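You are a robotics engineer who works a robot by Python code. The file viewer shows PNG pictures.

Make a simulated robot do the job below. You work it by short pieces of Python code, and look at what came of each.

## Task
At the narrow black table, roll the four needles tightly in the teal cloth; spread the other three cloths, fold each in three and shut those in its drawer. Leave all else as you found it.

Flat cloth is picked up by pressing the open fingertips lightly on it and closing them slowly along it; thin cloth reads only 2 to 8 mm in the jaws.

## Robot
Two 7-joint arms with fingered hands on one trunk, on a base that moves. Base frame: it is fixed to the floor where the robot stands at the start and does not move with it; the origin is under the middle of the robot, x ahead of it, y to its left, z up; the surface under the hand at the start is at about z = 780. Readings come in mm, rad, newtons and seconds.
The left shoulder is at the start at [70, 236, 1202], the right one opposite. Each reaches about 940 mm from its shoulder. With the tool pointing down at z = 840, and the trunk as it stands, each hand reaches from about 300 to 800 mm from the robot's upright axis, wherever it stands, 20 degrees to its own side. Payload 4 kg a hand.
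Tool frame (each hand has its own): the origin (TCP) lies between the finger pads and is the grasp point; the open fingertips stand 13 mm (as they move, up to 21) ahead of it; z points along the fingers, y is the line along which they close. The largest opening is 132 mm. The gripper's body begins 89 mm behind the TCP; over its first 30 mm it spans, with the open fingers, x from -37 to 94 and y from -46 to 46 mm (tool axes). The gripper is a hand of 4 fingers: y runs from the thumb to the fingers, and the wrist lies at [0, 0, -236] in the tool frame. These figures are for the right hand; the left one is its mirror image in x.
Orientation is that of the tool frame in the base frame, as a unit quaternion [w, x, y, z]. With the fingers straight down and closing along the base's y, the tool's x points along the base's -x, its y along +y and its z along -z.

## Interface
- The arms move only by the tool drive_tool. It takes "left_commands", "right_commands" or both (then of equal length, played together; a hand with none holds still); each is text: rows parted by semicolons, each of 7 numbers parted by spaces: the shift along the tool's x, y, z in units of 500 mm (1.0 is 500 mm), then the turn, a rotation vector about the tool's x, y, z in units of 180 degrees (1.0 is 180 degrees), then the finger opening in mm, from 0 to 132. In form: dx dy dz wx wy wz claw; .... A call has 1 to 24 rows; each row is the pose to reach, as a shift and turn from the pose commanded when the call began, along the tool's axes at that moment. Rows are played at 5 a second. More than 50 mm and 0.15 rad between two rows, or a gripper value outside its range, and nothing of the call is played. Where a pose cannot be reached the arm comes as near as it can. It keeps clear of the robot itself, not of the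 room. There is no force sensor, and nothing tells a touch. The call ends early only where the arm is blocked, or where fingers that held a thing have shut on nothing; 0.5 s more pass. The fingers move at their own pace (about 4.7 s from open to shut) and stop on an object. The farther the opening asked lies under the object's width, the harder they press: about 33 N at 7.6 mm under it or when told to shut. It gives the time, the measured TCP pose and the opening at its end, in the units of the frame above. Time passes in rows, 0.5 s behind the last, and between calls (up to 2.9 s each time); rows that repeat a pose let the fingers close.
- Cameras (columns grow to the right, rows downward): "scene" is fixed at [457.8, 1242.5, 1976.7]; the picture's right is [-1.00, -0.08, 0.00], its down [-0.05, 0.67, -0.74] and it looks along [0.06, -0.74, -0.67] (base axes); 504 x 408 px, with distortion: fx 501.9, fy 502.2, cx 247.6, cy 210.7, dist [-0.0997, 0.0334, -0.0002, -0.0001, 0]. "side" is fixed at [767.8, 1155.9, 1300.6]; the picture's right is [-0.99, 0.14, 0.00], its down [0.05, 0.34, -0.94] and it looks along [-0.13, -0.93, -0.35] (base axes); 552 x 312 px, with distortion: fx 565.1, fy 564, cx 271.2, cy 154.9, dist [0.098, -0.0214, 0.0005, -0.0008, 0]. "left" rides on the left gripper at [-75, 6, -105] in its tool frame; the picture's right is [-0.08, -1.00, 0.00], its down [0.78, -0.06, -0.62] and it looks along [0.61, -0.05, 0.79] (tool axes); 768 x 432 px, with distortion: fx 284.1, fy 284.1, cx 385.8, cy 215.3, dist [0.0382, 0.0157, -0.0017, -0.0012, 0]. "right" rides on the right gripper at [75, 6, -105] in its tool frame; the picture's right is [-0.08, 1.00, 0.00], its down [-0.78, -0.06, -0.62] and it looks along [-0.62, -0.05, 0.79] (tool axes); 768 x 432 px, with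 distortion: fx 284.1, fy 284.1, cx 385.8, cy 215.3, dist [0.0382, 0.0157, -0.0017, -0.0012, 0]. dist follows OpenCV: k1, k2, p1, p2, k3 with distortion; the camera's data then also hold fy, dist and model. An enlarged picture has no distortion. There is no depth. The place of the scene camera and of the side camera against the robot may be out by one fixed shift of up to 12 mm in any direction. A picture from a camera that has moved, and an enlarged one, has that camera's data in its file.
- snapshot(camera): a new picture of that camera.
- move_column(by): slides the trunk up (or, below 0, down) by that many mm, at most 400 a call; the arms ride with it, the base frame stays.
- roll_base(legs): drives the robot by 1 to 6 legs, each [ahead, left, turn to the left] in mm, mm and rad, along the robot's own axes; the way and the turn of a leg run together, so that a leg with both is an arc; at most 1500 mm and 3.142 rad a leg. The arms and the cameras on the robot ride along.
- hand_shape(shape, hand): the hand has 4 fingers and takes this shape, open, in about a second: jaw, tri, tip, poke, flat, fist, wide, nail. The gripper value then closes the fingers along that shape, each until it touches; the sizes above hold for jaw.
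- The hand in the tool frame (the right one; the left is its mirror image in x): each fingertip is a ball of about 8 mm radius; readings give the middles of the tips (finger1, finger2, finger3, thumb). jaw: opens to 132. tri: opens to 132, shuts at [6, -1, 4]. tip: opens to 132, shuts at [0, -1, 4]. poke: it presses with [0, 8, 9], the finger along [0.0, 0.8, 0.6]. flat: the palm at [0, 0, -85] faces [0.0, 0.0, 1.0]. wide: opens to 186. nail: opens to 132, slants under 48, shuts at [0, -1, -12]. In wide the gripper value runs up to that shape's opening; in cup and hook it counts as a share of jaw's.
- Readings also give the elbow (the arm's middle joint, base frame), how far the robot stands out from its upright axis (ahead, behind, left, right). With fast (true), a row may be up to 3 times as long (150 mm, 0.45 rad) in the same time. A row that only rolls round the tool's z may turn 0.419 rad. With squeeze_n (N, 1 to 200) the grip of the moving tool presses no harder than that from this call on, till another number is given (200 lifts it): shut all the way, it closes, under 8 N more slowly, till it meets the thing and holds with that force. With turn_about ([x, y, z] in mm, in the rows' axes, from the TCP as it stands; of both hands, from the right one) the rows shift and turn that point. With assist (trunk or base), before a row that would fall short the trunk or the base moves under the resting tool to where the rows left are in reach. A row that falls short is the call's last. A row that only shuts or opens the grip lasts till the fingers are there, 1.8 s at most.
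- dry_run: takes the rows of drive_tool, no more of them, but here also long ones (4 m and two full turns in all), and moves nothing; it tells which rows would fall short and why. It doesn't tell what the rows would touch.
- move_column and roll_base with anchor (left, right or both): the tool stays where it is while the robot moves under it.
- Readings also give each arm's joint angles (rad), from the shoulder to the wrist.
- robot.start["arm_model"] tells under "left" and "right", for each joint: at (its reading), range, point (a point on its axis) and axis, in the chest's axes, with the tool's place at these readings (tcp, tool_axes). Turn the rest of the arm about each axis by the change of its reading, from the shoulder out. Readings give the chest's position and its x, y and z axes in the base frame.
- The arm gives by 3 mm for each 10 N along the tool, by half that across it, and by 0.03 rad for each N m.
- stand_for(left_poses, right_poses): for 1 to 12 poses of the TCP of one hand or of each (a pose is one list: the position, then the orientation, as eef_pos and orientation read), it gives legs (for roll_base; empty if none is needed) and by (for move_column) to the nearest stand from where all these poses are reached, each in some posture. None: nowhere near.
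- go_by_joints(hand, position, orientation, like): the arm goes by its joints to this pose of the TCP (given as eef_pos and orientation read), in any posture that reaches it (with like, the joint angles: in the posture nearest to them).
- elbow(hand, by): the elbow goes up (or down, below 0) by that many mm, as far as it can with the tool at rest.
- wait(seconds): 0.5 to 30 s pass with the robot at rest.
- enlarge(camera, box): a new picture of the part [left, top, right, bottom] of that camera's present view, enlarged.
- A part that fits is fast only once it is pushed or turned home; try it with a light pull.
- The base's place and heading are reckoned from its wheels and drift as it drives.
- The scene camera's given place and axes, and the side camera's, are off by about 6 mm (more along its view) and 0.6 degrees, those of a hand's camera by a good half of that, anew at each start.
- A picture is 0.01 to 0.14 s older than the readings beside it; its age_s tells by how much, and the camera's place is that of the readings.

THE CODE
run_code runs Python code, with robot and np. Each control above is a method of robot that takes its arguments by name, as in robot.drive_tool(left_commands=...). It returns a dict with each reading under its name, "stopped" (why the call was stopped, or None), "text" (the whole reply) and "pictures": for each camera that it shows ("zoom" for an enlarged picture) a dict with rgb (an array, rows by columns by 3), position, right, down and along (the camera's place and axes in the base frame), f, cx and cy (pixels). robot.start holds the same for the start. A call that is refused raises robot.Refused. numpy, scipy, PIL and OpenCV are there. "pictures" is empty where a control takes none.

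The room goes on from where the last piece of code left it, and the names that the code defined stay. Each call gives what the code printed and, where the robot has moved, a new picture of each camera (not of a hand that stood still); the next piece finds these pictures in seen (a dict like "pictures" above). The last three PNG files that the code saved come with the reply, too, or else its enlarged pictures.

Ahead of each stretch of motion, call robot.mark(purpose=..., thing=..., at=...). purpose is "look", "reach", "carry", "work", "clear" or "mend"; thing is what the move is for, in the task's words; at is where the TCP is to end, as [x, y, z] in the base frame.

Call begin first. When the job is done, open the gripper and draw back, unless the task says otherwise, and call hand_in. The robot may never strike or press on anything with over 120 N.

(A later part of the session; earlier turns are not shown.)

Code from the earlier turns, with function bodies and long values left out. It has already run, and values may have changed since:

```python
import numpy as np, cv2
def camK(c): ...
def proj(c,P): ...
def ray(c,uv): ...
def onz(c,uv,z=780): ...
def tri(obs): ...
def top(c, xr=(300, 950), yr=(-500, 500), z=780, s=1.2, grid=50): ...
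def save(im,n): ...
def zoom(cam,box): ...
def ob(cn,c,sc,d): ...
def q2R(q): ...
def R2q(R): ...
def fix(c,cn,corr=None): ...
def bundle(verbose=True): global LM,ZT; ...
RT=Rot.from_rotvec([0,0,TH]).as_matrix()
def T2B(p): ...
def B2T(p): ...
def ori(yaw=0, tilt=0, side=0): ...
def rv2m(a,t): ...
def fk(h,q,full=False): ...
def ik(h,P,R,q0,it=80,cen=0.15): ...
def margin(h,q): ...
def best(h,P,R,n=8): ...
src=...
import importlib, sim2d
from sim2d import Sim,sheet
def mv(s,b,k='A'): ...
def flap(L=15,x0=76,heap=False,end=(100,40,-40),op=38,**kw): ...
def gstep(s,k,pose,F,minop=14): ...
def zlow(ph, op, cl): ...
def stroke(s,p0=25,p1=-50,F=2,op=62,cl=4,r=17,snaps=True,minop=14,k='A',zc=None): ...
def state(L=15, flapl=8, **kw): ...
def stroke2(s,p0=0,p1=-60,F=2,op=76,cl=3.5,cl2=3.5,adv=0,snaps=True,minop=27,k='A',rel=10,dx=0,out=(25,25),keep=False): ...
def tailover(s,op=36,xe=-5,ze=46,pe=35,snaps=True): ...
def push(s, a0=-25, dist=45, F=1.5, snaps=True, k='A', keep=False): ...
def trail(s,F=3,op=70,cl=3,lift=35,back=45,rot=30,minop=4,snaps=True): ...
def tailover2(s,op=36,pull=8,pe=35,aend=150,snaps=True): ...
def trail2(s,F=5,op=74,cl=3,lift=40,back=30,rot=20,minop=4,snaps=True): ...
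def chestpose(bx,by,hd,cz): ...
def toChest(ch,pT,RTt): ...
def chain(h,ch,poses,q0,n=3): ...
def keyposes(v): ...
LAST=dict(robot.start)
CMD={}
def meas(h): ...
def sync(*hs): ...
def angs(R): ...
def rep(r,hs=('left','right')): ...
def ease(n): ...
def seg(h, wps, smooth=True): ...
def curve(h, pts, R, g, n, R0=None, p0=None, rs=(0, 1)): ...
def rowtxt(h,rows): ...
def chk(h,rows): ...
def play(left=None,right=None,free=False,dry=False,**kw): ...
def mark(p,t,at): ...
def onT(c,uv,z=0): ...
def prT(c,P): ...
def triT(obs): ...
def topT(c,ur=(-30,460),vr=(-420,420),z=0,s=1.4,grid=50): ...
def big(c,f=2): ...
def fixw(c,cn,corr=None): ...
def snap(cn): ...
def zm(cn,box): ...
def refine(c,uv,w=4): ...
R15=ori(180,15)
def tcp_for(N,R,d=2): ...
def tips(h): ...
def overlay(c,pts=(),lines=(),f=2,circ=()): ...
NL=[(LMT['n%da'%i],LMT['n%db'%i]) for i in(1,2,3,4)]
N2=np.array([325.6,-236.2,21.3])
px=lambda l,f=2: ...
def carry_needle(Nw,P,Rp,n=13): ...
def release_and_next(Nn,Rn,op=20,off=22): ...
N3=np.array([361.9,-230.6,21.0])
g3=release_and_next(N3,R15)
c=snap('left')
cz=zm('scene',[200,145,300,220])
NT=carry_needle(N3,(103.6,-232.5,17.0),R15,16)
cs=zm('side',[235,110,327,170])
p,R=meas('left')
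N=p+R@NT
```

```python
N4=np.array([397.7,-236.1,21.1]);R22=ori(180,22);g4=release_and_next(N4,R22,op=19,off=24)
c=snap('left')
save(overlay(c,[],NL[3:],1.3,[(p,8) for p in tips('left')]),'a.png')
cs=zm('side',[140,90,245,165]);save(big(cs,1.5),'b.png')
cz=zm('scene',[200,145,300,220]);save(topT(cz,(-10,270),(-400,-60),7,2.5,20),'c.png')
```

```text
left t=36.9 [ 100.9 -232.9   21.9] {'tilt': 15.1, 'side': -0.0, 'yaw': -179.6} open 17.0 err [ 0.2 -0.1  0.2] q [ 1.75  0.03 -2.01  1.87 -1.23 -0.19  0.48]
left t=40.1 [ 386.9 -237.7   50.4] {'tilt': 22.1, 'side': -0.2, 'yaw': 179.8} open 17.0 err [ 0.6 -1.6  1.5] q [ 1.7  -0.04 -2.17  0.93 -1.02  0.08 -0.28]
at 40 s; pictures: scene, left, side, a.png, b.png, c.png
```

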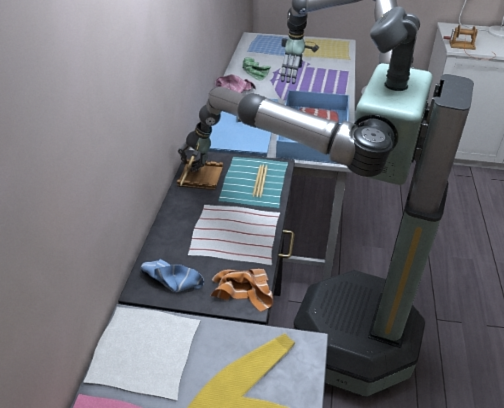

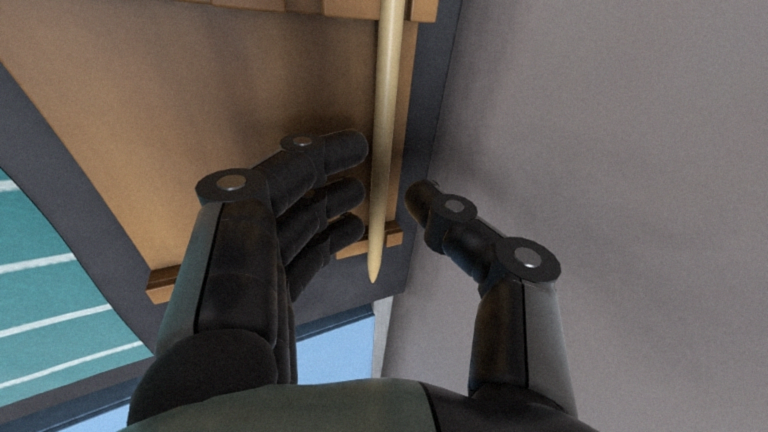

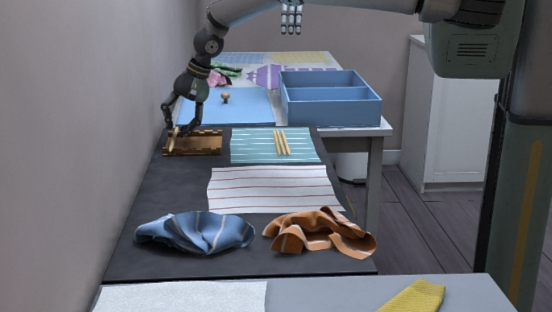

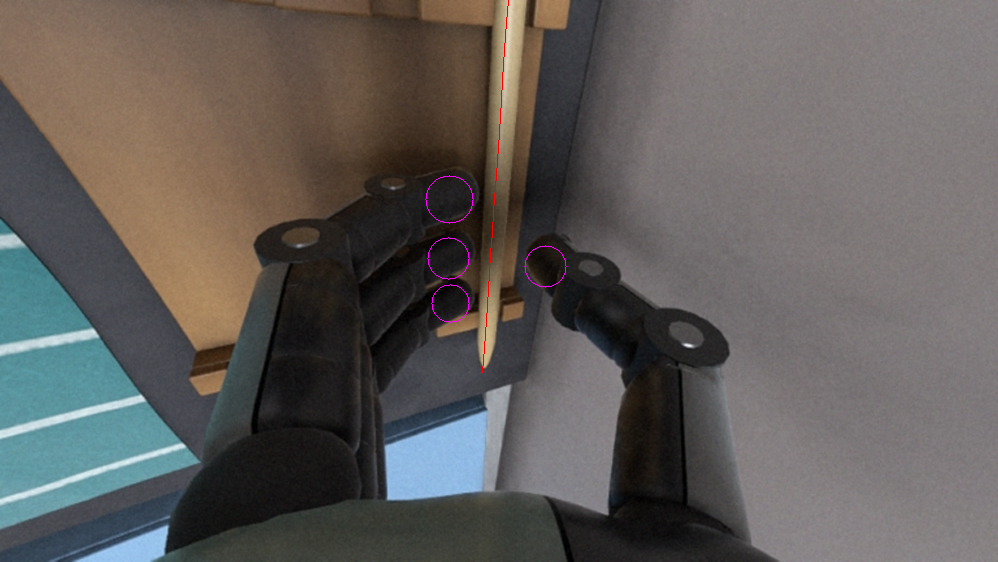

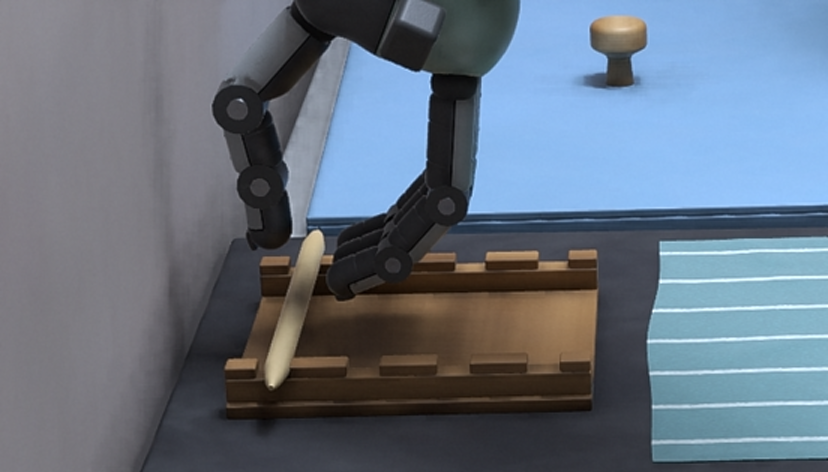

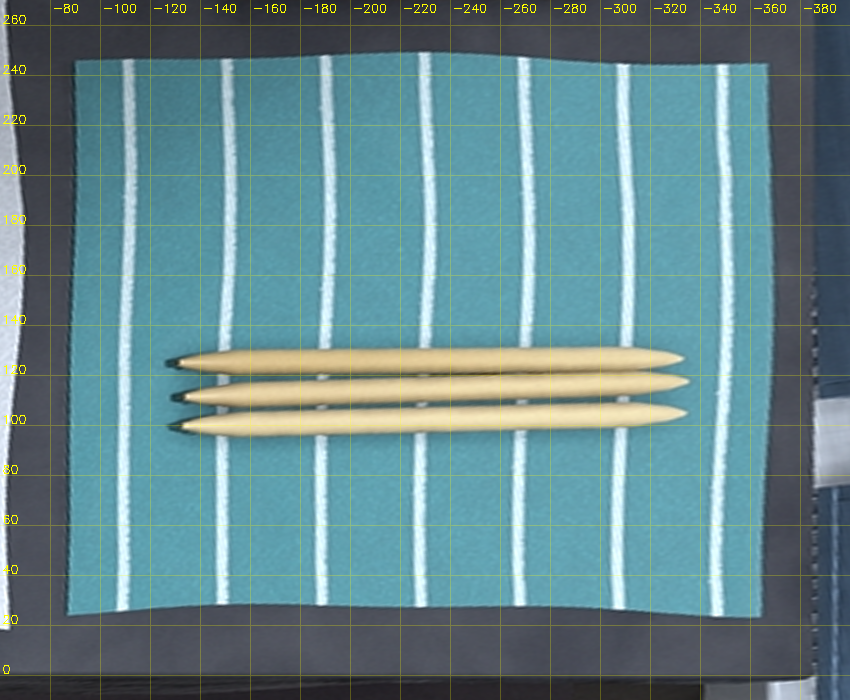

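```python
g4=g4+[0,0,.6]
play(left=curve('left',[g4],R22,19,4)+[(g4,R22,0)],squeeze_n=8)
print(LAST['left_fingertips'])
NT=carry_needle(N4,(108.3,-232.5,20.0),ori(181.4,8),17)
cs=zm('side',[235,110,327,170]);p,R=meas('left');N=p+R@NT;print(N);save(overlay(cs,[N-[0,99,0],N+[0,99,0]],[],1.8,[(p,8) for p in tips('left')]),'b.png')
```

```text
left t=42.6 [ 395.6 -236.1   27.4] {'tilt': 22.1, 'side': -0.2, 'yaw': 179.8} open 1.9 err [0.4 0.  0.2] q [ 1.64 -0.06 -2.19  0.84 -0.99  0.09 -0.32]
[[-23.1, 9.3, 6.3], [-0.1, 9.1, 4.9], [22.7, 9.0, 5.5], [0.2, -11.3, 3.7]]
in hand [ 0.  -1.   6.6]
STOPPED stopped in row 8 (left hand): the held thing left the tool; the commanded pose is now the measured one
left t=44.4 [ 292.5 -234.8   58.8] {'tilt': 18.0, 'side': -0.1, 'yaw': -179.5} open 0.0 err [186.1  -2.3  32.4] q [ 1.78  0.08 -2.07  1.34 -1.12 -0.01 -0.05]
[ 295.46  -234.802   52.822]
at 44 s; pictures: scene, left, side, b.png
```

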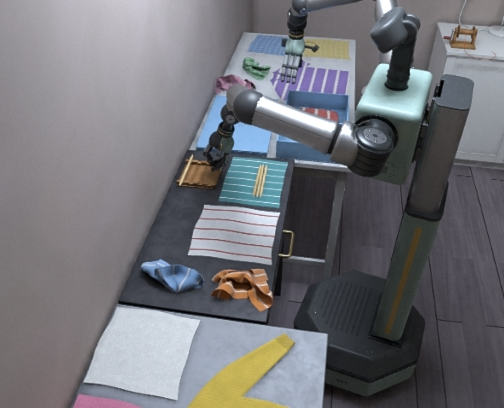

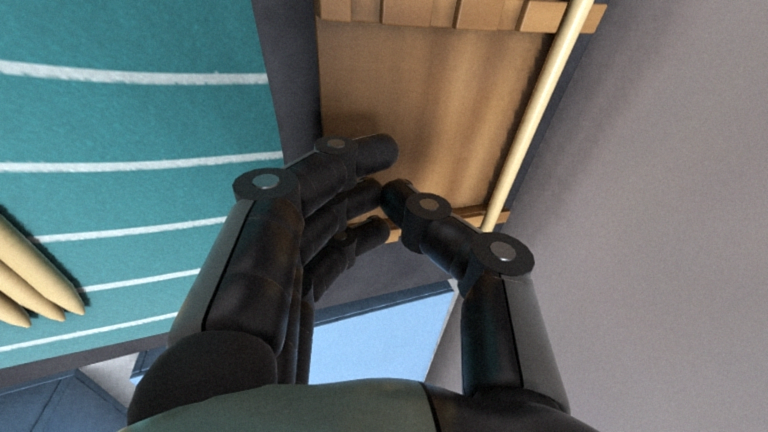

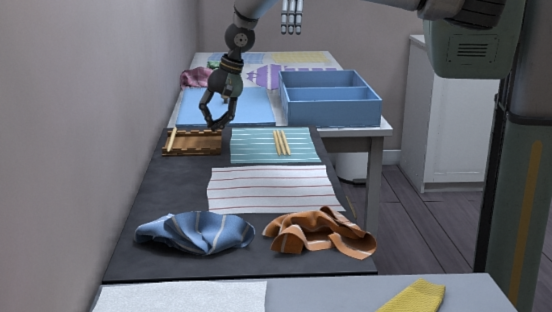

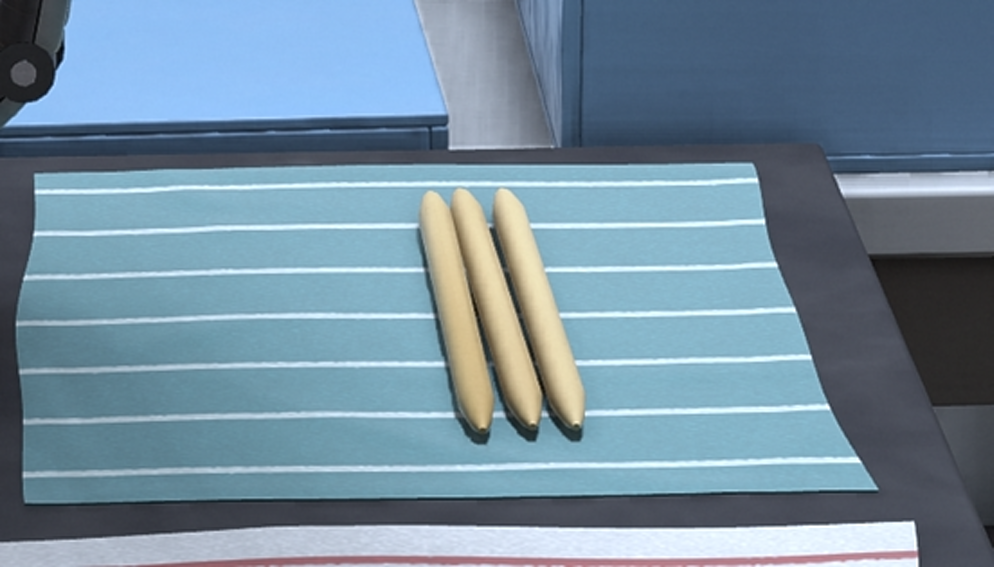

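```python
c=snap('left');save(overlay(c,[],NL[3:],1.3),'a.png')
R20=ori(180,20);g4=np.array([395.6,-236.1,24.7])
mark('mend','needle',g4)
play(left=curve('left',[g4+[-30,0,32],g4-22*R20[:,2]],R20,19,8),free=True)
c=snap('left');save(overlay(c,[],NL[3:],1.3,[(p,8) for p in tips('left')]),'b.png')
```

```text
left t=46.5 [ 389.1 -236.4   45.1] {'tilt': 20.0, 'side': -0.1, 'yaw': 179.8} open 18.6 err [ 1.  -0.3 -0.3] q [ 1.68 -0.06 -2.18  0.85 -1.03  0.15 -0.33]
at 46 s; pictures: scene, left, side, a.png, b.png
```

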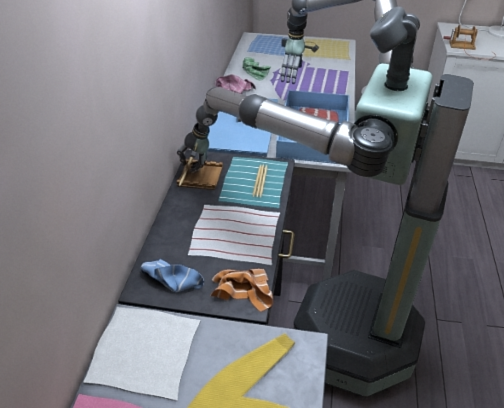

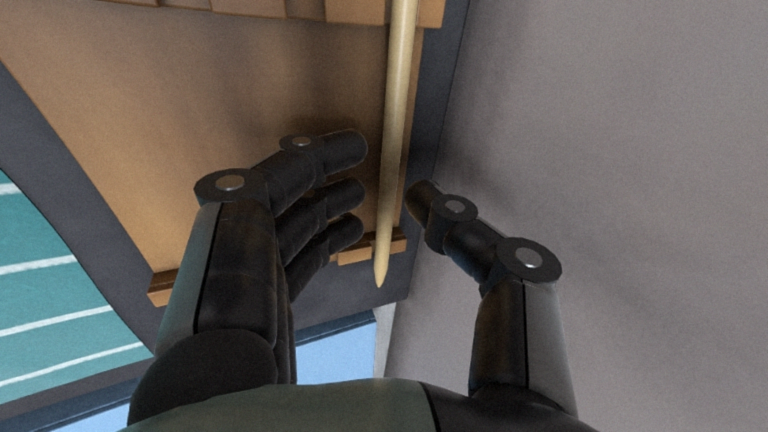

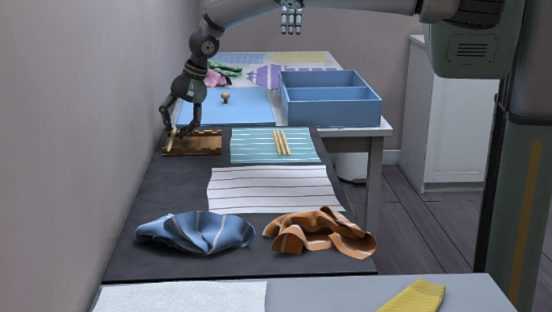

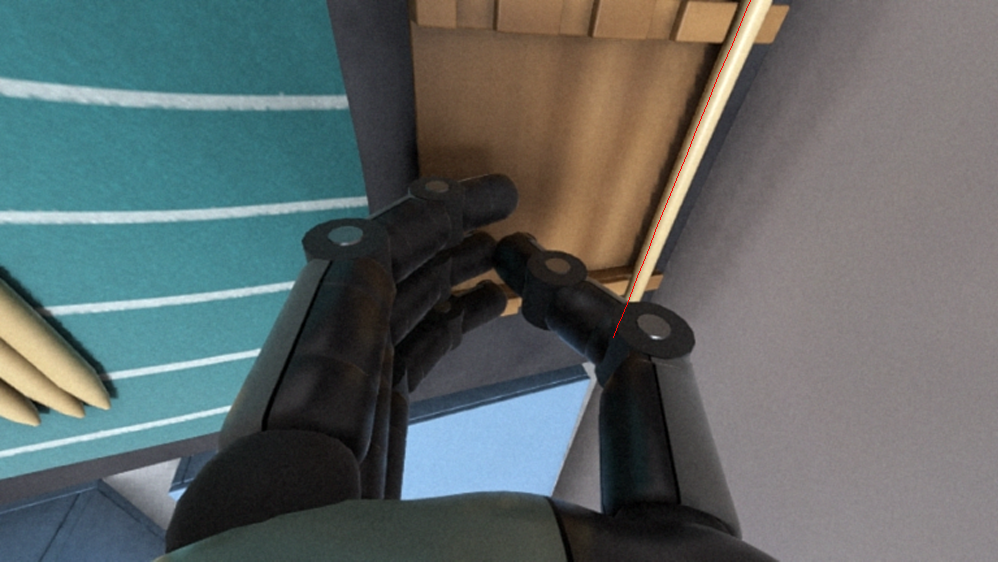

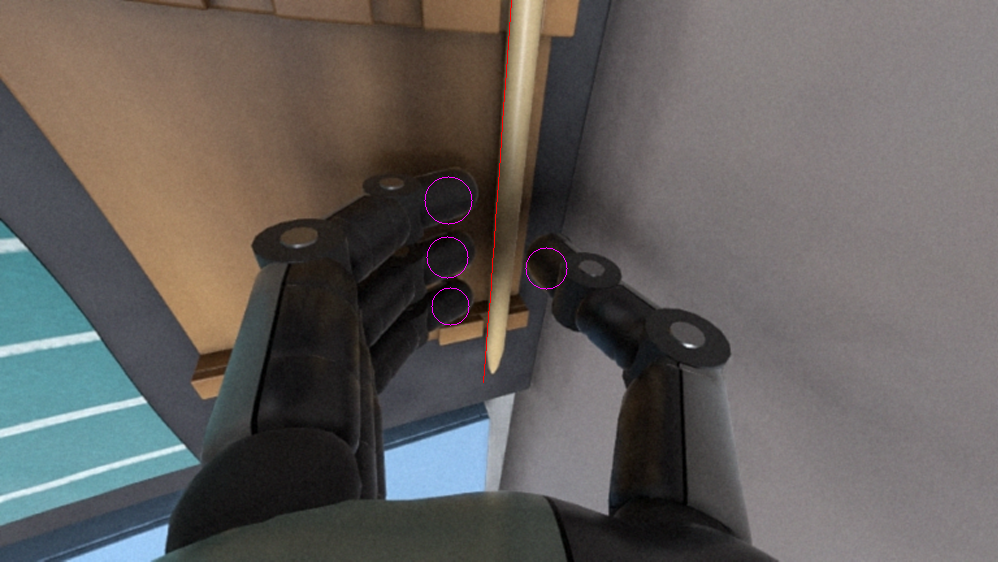

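```python
N4=np.array([402,-236.1,21.1]);g4=np.array([398.5,-236.1,24.7]);R21=ori(180,21)
play(left=curve('left',[g4-16*R21[:,2],g4],R21,19,5)+[(g4,R21,0)],squeeze_n=8)
print(LAST['left_fingertips'])
if LAST['left_opening']>3.5:
    NT=carry_needle(N4,(108.3,-232.5,19.5),ori(181.4,8),17)
    cs=zm('side',[235,110,327,170]);p,R=meas('left');N=p+R@NT;print(N);save(overlay(cs,[N-[0,99,0],N+[0,99,0]],[],1.8,[(p,8) for p in tips('left')]),'b.png')
```

```text
left t=49.7 [ 397.9 -235.8   25.4] {'tilt': 21.0, 'side': -0.1, 'yaw': -179.6} open 3.0 err [-0.6  0.3  0.7] q [ 1.63 -0.08 -2.2   0.78 -0.99  0.13 -0.34]
[[-22.5, 10.1, 6.6], [0.5, 10.3, 4.9], [22.4, 9.1, 4.4], [0.0, -12.1, 4.2]]
at 50 s; pictures: scene, left, side
```

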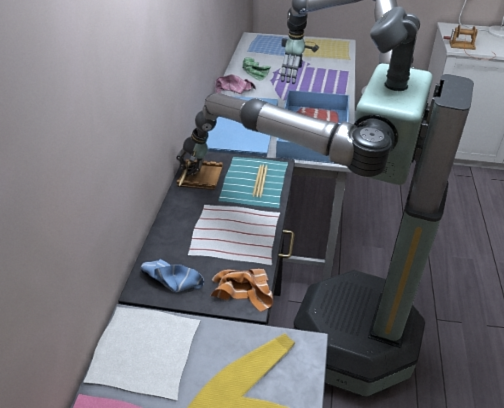

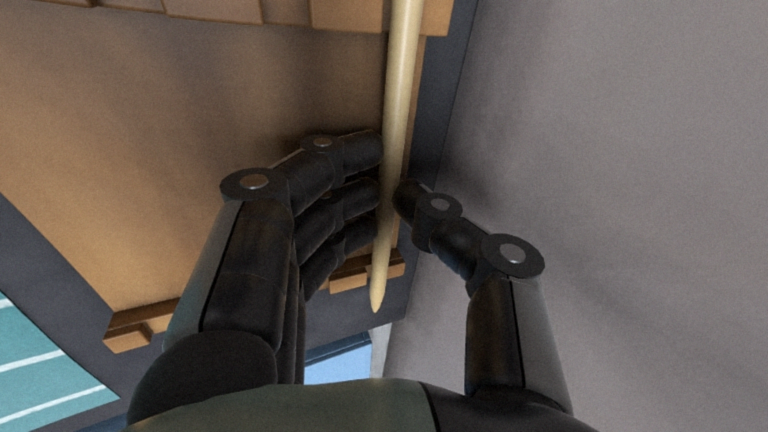

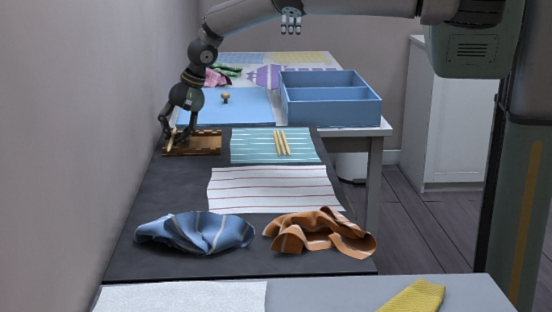

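```python
NT=carry_needle(N4+[-1,0,0],(108.3,-232.5,19.5),ori(181.4,8),17)
cs=zm('side',[235,110,327,170]);p,R=meas('left');N=p+R@NT;print(N,LAST['left_fingertips']);save(overlay(cs,[N-[0,99,0],N+[0,99,0]],[],1.8,[(p,8) for p in tips('left')]),'b.png')
```

```text
in hand [ 0.3 -1.   5.1]
left t=54.3 [ 106.5 -231.7   23.6] {'tilt': 8.1, 'side': 0.1, 'yaw': -178.9} open 3.0 err [-0.1  0.5 -0.8] q [ 1.71  0.1  -1.96  1.8  -1.23 -0.08  0.36]
[ 108.257 -231.991   18.677] [[-23.0, 9.5, 5.6], [0.5, 10.3, 4.9], [23.1, 10.2, 5.0], [0.0, -12.1, 4.2]]
at 54 s; pictures: scene, left, side, b.png
```

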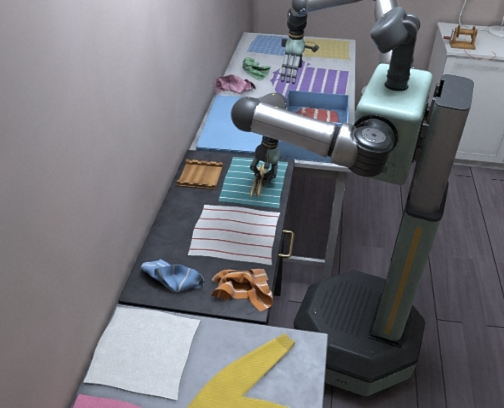

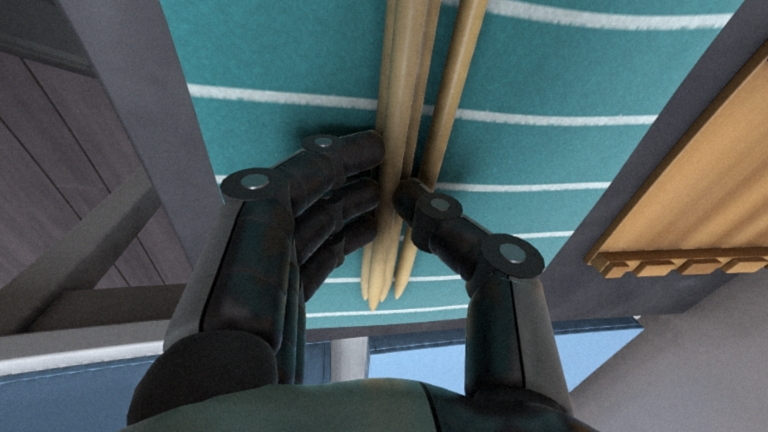

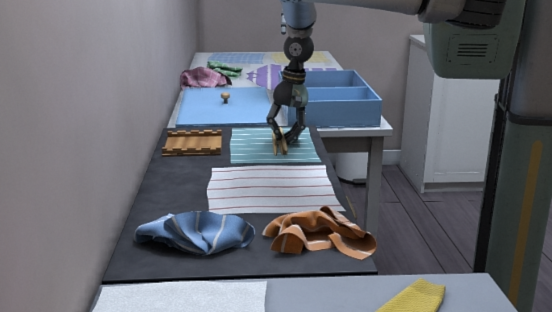

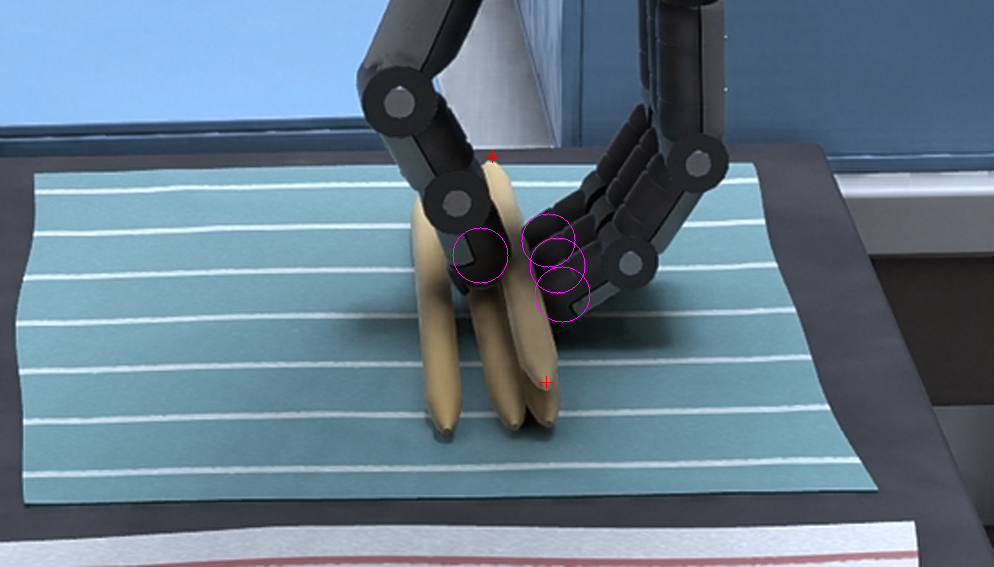

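```python
p0=CMD['left'][0];g=p0+[2.8,0,.3];R8=ori(179.7,8)
mark('carry','needle',g)
play(left=seg('left',[(g,R8,0,2),(None,None,18,1)]))
mark('clear','needle',g+[0,0,25])
play(left=curve('left',[g+[0,0,12],g+[4,0,26]],ori(180,0),50,5),free=True)
cs=zm('side',[235,110,327,170]);save(big(cs,1.8),'b.png')
c=snap('left');save(topT(c,(40,200),(-350,-160),7,4,10),'a.png')
```

```text
left t=56.0 [ 109.6 -231.6   24. ] {'tilt': 8.0, 'side': -0.1, 'yaw': 179.7} open 18.1 err [0.3 0.1 0.1] q [ 1.72  0.1  -1.96  1.79 -1.22 -0.08  0.33]
left t=57.5 [ 113.8 -231.2   50.3] {'tilt': -0.1, 'side': -0.1, 'yaw': -179.8} open 49.4 err [0.5 0.5 0.4] q [ 1.74  0.15 -1.9   1.71 -1.24  0.12  0.22]
at 57 s; pictures: scene, left, side, b.png, a.png
```

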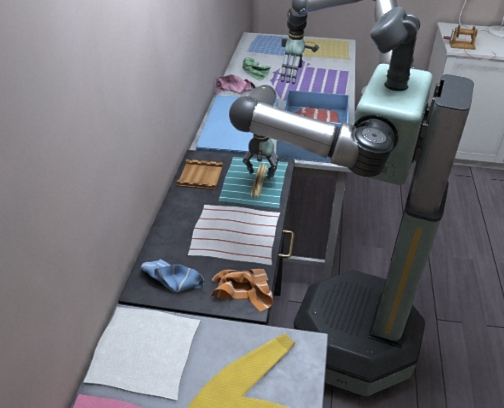

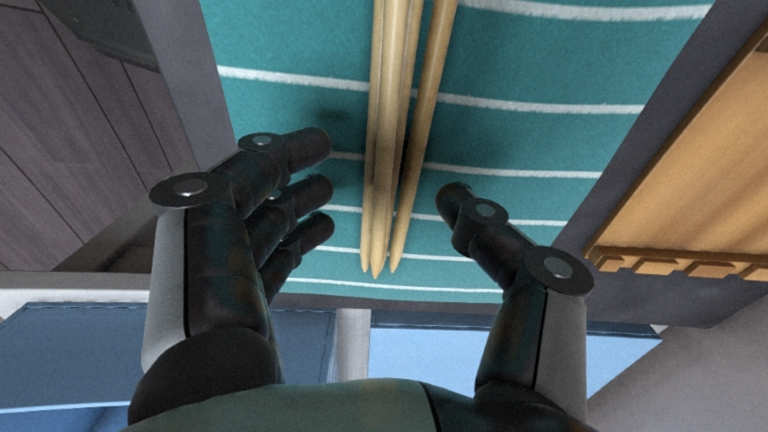

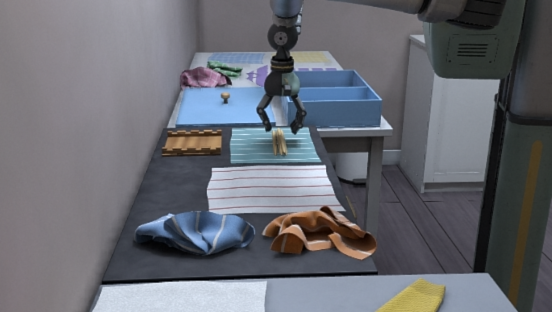

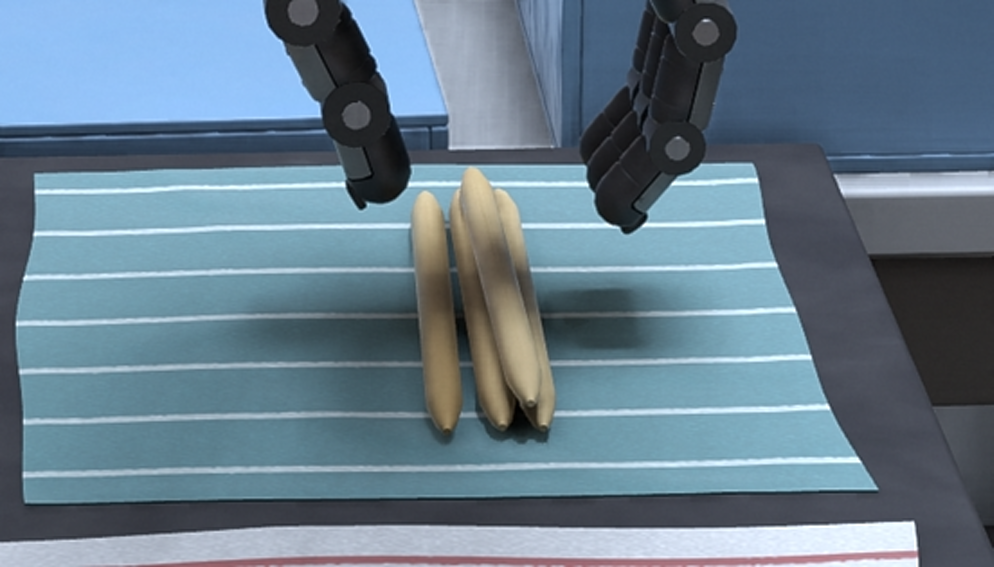

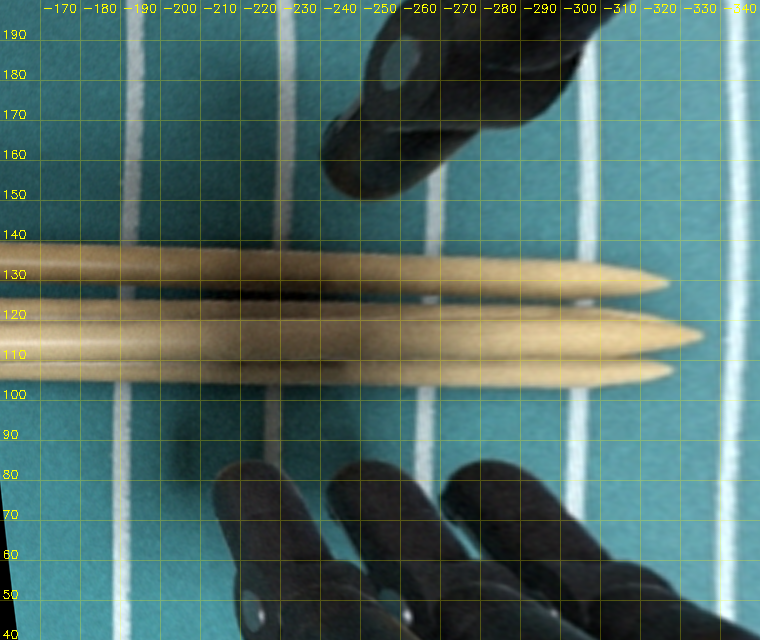

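```python
s_=src.replace('b+t+6','b+t+5').replace('ds<6+t/2+mg','ds<5+t/2+mg').replace('ds[i,j]-6-t/2','ds[i,j]-5-t/2').replace('ds<12+mg','ds<10+mg').replace('ds[i,j]-12','ds[i,j]-10').replace('n[:,1]<6+mg','n[:,1]<5+mg').replace('n[i,1]-6','n[i,1]-5').replace('(n[:,:2],6,1)','(n[:,:2],5,1)').replace('int(6*sc*16)','int(5*sc*16)').replace('.137','.1')
s_=s_.replace("a=np.radians(27-op*.13)\n        for sg in(-1,1):","for sg in(-1,1):\n            a=np.radians((52 if sg<0 else 38)-op*.17)").replace("+5*tz","+(5 if sg<0 else 3.5)*tz").replace('t=2.5,','t=2.,')
open('sim2e.py','w').write(s_);import sim2e;importlib.reload(sim2e);from sim2e import Sim
rows=[]
for mcn,mt,mnn in((.4,.5,.35),(.7,.5,.4),(1.,.5,.5),(1.,.9,.8)):
  fr=[]
  for mode in('low','rise','top'):
    s=Sim([(81,0),(91.3,0),(103.5,0),(86.15,8.6)],L=14,mcn=mcn,mt=mt,mnn=mnn);s.rest(15);zc=s.n[2,1];xf=s.n[2,0]
    H=lambda x,z:(x-33,z+3.5,0,50)
    if mode=='low':path=[(xf+16,zc+4.5),(xf-7,zc+4.5)]
    elif mode=='rise':
        th=np.radians(np.linspace(20,95,12));path=[(xf+16,zc+4.4)]+[(xf-13*(t-th[0])+12.2*np.cos(t),zc+12.2*np.sin(t)) for t in th]
    else:path=[(xf+9,zc+11.7),(xf-13,zc+11.7)]
    s.h['A']=np.array(H(*path[0]),float);F=0
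    for p in path[1:]:mv(s,H(*p));F=max(F,s.F.get(('A',1),0))
    s.snap(f'{mode} F{F:.1f}');s.drop('A');s.rest(30);s.snap('e%.0f r%.0f f%.0f'%(s.x[0,0],s.n[:,0].min()-s.x[0,0],s.n[:,0].max()-s.x[0,0]));fr+=s.frames
  rows.append(fr)
save(sheet(rows,6),'sim.png')
```

```text
at 57 s; pictures: sim.png
```

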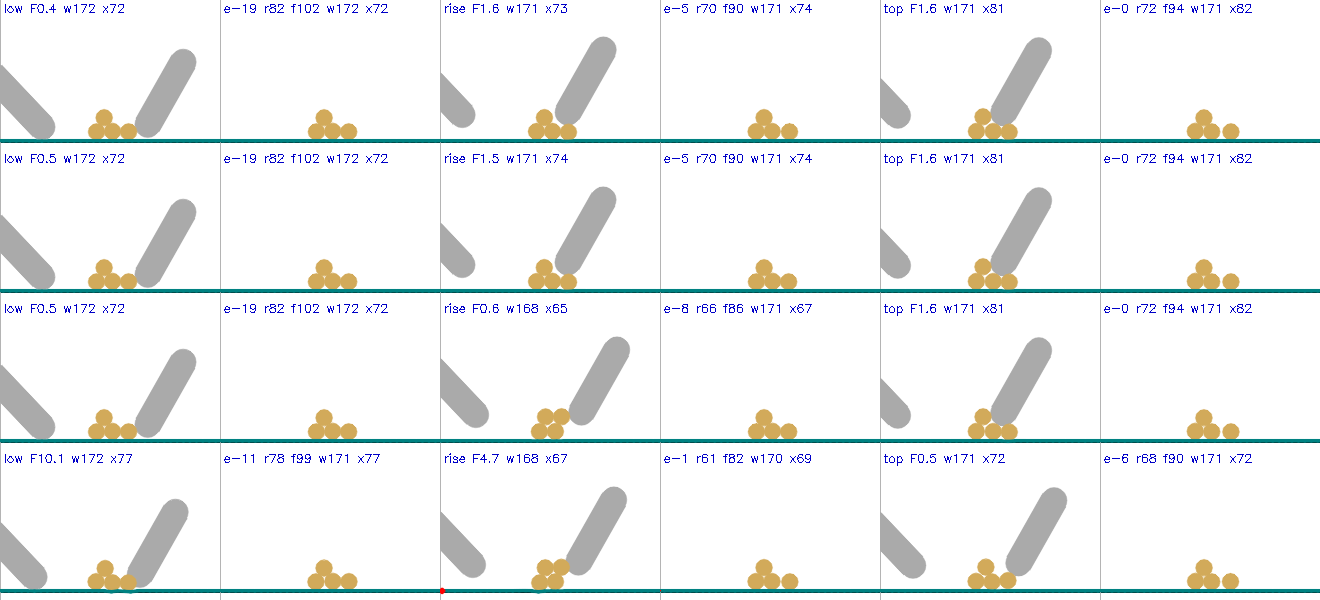

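```python
cs=zm('side',[250,115,310,160]);print(cs['f'],tips('left'))
save(overlay(cs,[(135,-132,7),(129.5,-332,7),(132.3,-232,7)],[],2.2,[(p,8) for p in tips('left')]+[((135,-132,7),5),((132.3,-232,7),5)]),'b.png')
cz=zm('scene',[225,150,295,207]);save(overlay(cz,[(135,-132,7),(129.5,-332,7)],[],2,[(p,8) for p in tips('left')]),'c.png')
```

```text
3943.2 [[  81.121 -207.721   45.51 ]
 [  81.014 -230.921   45.644]
 [  81.309 -254.72    45.479]
 [ 147.717 -231.051   47.254]]
at 57 s; pictures: b.png, c.png
```

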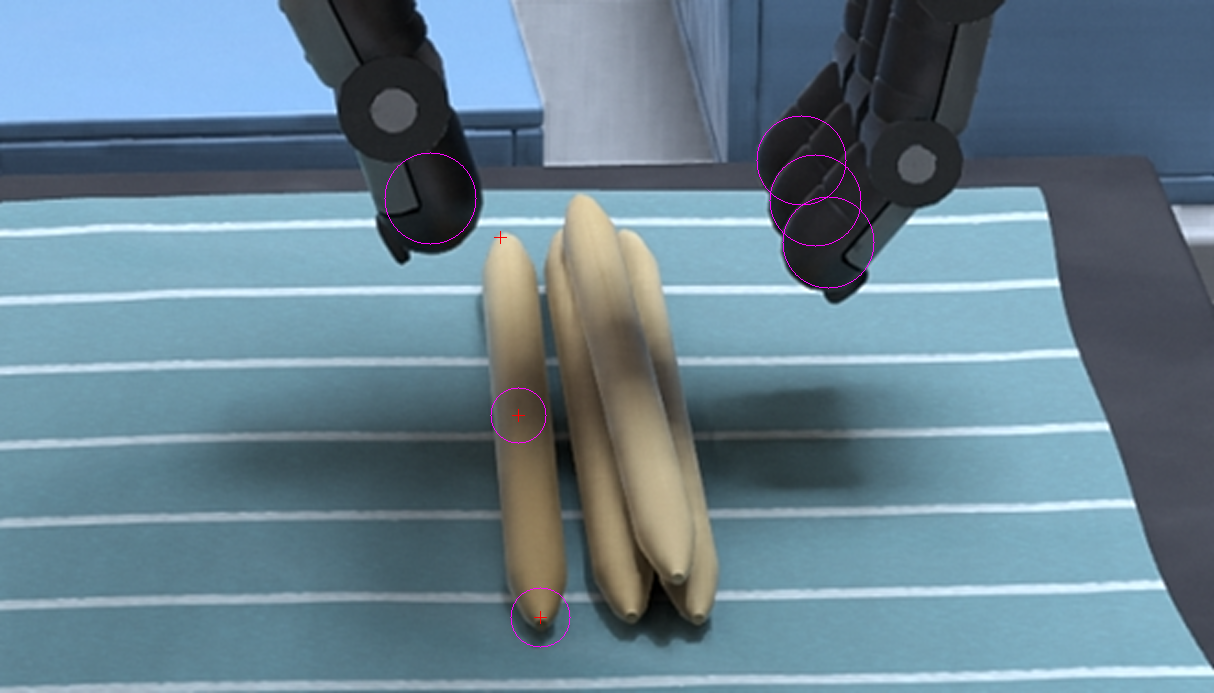

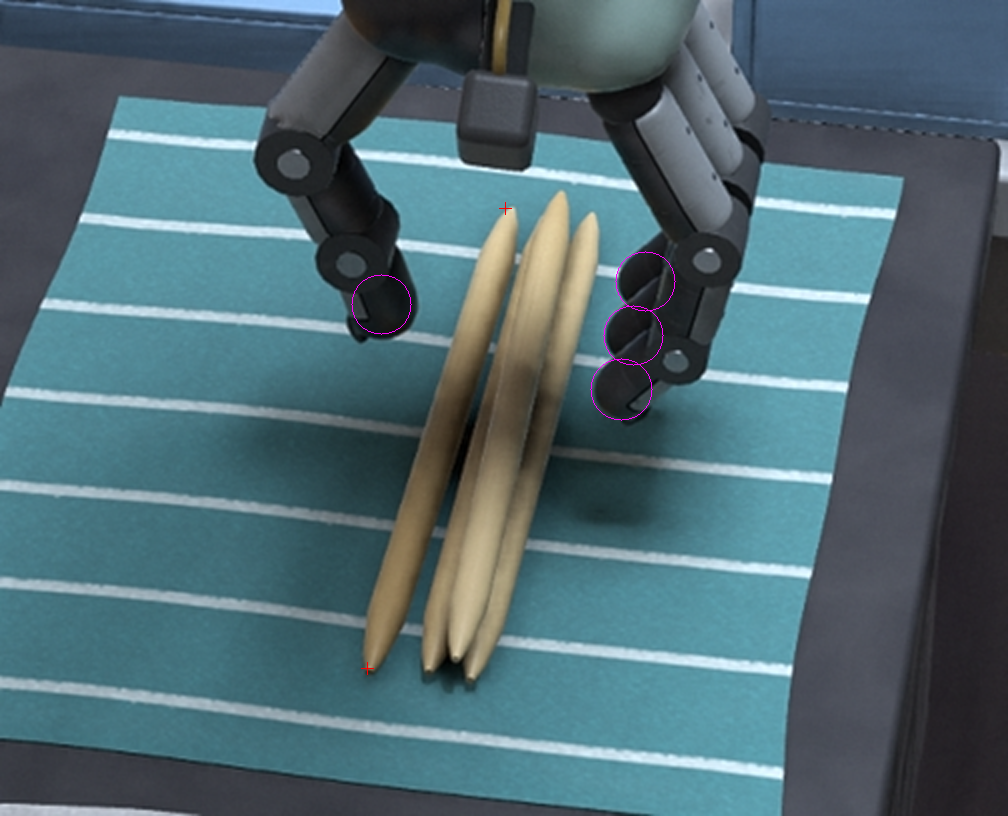

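```python
Rm=ori(180,-2);off=Rm@np.array(LAST['left_fingertips'][3]);xf=132.2;zc=7.0;rho=11.9
th=np.radians(np.linspace(33,92,8))
TP=[np.array([xf-13.2*(t-th[0])+rho*np.cos(t)+.7,-232,zc+rho*np.sin(t)+1.0]) for t in th]
TP[0][2]=max(TP[0][2],14.9)
s0=TP[0]+[6,0,.3]
mark('work','needles',TP[-1]-off)
rows=curve('left',[s0+[2,0,10]-off,s0-off],Rm,50,5)+[(TP[0]+[3,0,0]-off,Rm,50)]+[(p-off,Rm,50) for p in TP]+[(TP[-1]+[0,0,5]-off,Rm,50),(TP[-1]+[0,0,14]-off,Rm,50)]
play(left=rows,free=True)
cs=zm('side',[235,110,327,170]);save(big(cs,1.8),'b.png')
c=snap('left');save(topT(c,(0,200),(-380,-160),7,3.5,10),'a.png')
```

```text
left t=61.1 [  84.6 -232.1   37.2] {'tilt': -2.0, 'side': 0.2, 'yaw': -179.9} open 50.5 err [-0.5 -0.1 -0.9] q [ 1.71  0.14 -1.91  1.76 -1.23  0.11  0.28]
at 61 s; pictures: scene, left, side, b.png, a.png
```

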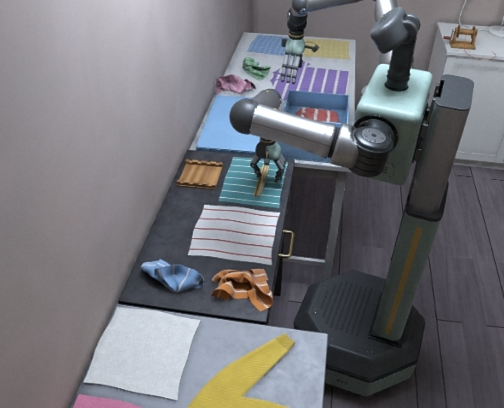

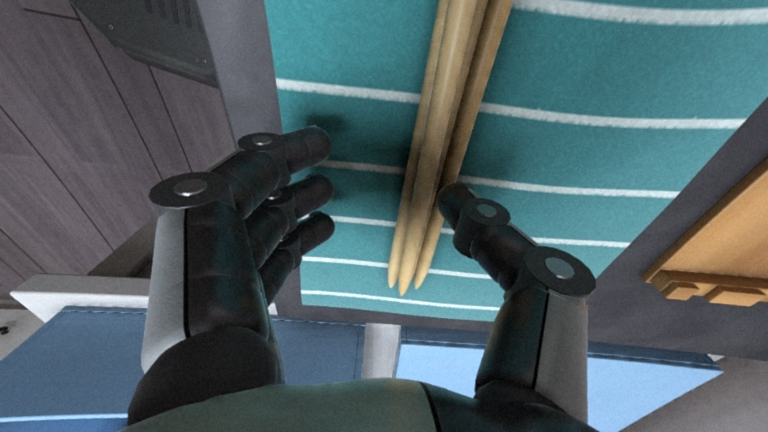

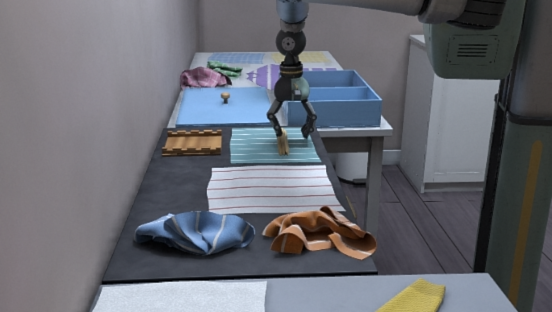

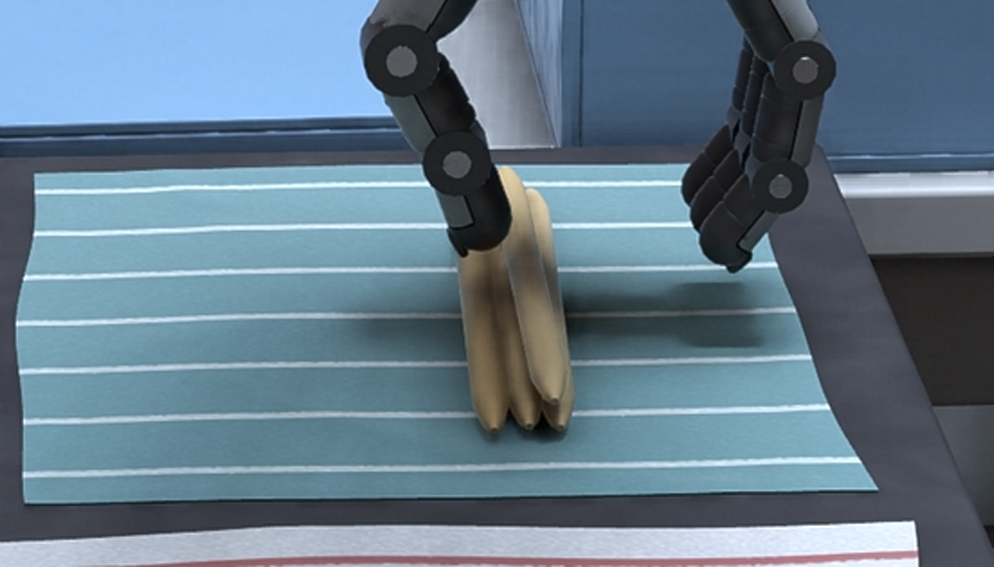

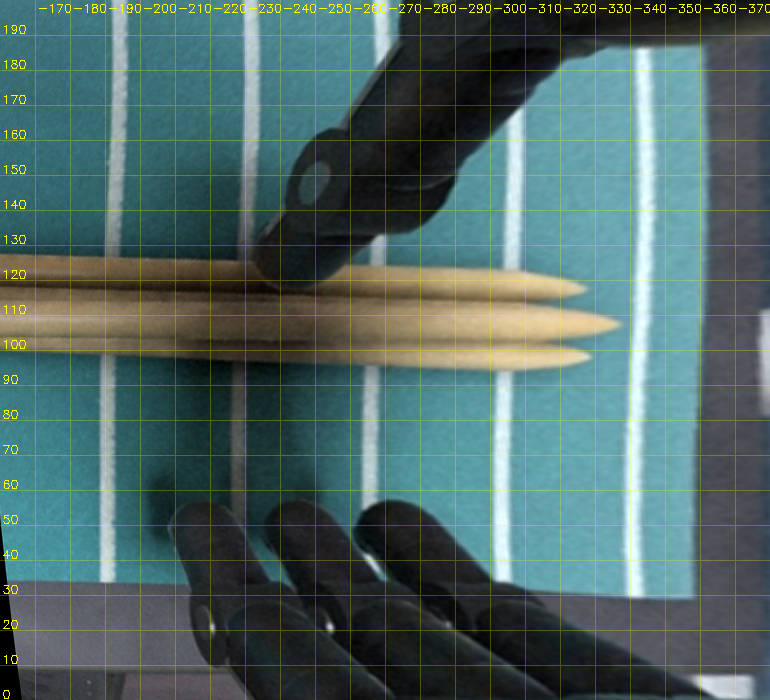

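```python
Rp=ori(180,-1)
mark('reach','teal cloth',(60,-157,16))
play(left=curve('left',[(72,-200,46),(60,-157,40)],Rp,34,6),free=True)
def gbj(h,p,R,like):
    r=robot.go_by_joints(hand=h,position=[float(a) for a in T2B(p)],orientation=R2q(RT@R),like=[float(a) for a in like]);CMD[h]=(np.array(p,float),R);rep(r,[h]);sync(h);return r
def chest_now():
    return np.array(LAST['chest position'])+[3,-1,-4],np.array(LAST['chest axes']).T
qb,e1,e2=ik('right',*toChest(chest_now(),(70,-385,200),ori(180,0)),[1.71,.42,-2.01,1.97,-1.17,0,-.28]);print(qb,e1)
mark('reach','teal cloth',(60,-307,16))
r=gbj('right',(70,-385,200),ori(180,0),qb)
```

```text
left t=62.8 [  60.1 -156.9   40.1] {'tilt': -0.8, 'side': -0.2, 'yaw': -179.8} open 34.8 err [0.1 0.1 0.1] q [ 1.74  0.33 -1.93  2.05 -1.22  0.01  0.36]
[ 2.22   0.611 -2.045  2.048 -1.262  0.427 -0.428] 0.012094953085875316
right t=69.7 [  69.9 -384.8  200.2] {'tilt': 0.0, 'side': -0.2, 'yaw': -179.9} open 132.0 err [-0.1  0.2  0.2] q [ 2.23  0.61 -2.06  2.05 -1.25  0.42 -0.42]
at 70 s; pictures: scene, right, left, side
```

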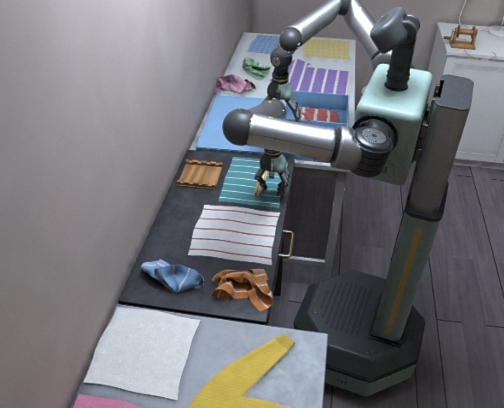

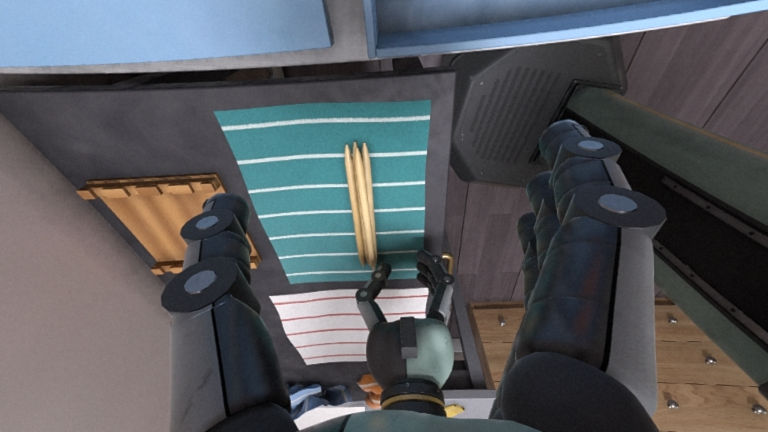

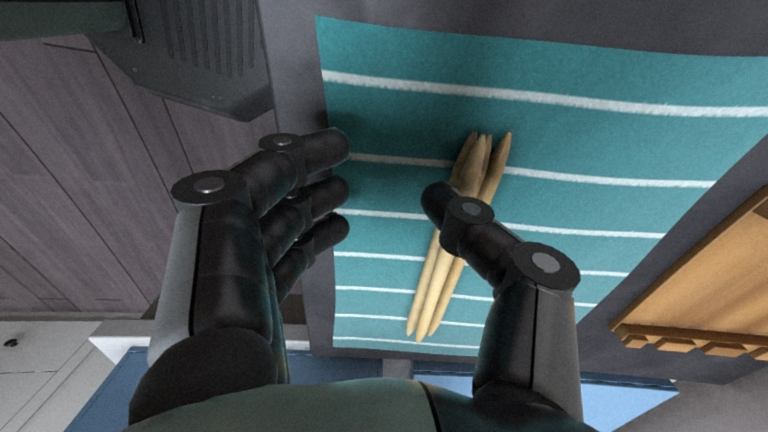

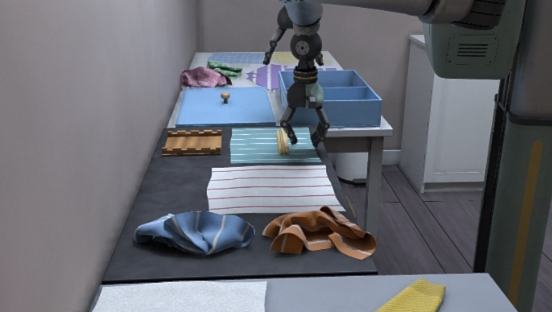

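```python
cr0=snap('right')
uv=refine(cr0,[(215,112),(431,100),(289,283)],3);print(uv,onT(cr0,uv,1.8).round(1))
mark('reach','teal cloth',(59,-307,16))
play(right=curve('right',[(62,-325,110),(59,-307,42)],Rp,34,18),free=True)
cr=snap('right');cl=snap('left')
save(topT(cr,(0,170),(-400,-200),1.8,4,10),'a.png')
save(topT(cl,(0,170),(-270,-70),1.8,4,10),'b.png')
print(tips('right'),tips('left'))
cs=zm('side',[250,95,335,170]);save(overlay(cs,[],[],2,[(p,8) for p in tips('left')]+[(p,8) for p in tips('right')]),'c.png')
```

```text
[[213.064 110.847]
 [430.264  99.517]
 [290.096 283.596]] [[ 251.9 -374.8    1.8]
 [  28.9 -369.8    1.8]
 [ 254.7  -94.8    1.8]]
right t=73.7 [  58.9 -306.4   41.9] {'tilt': -0.7, 'side': 0.2, 'yaw': -179.9} open 35.1 err [-0.1  0.6 -0.1] q [ 1.88  0.38 -2.11  2.02 -1.07  0.09 -0.23]
[[  34.443 -329.406   36.73 ]
 [  34.622 -306.508   37.212]
 [  33.389 -282.908   36.915]
 [  85.04  -306.353   38.362]] [[  35.438 -133.932   35.942]
 [  35.225 -156.734   35.728]
 [  35.036 -179.73    36.913]
 [  87.361 -157.017   37.351]]
at 74 s; pictures: scene, right, side, a.png, b.png, c.png
```

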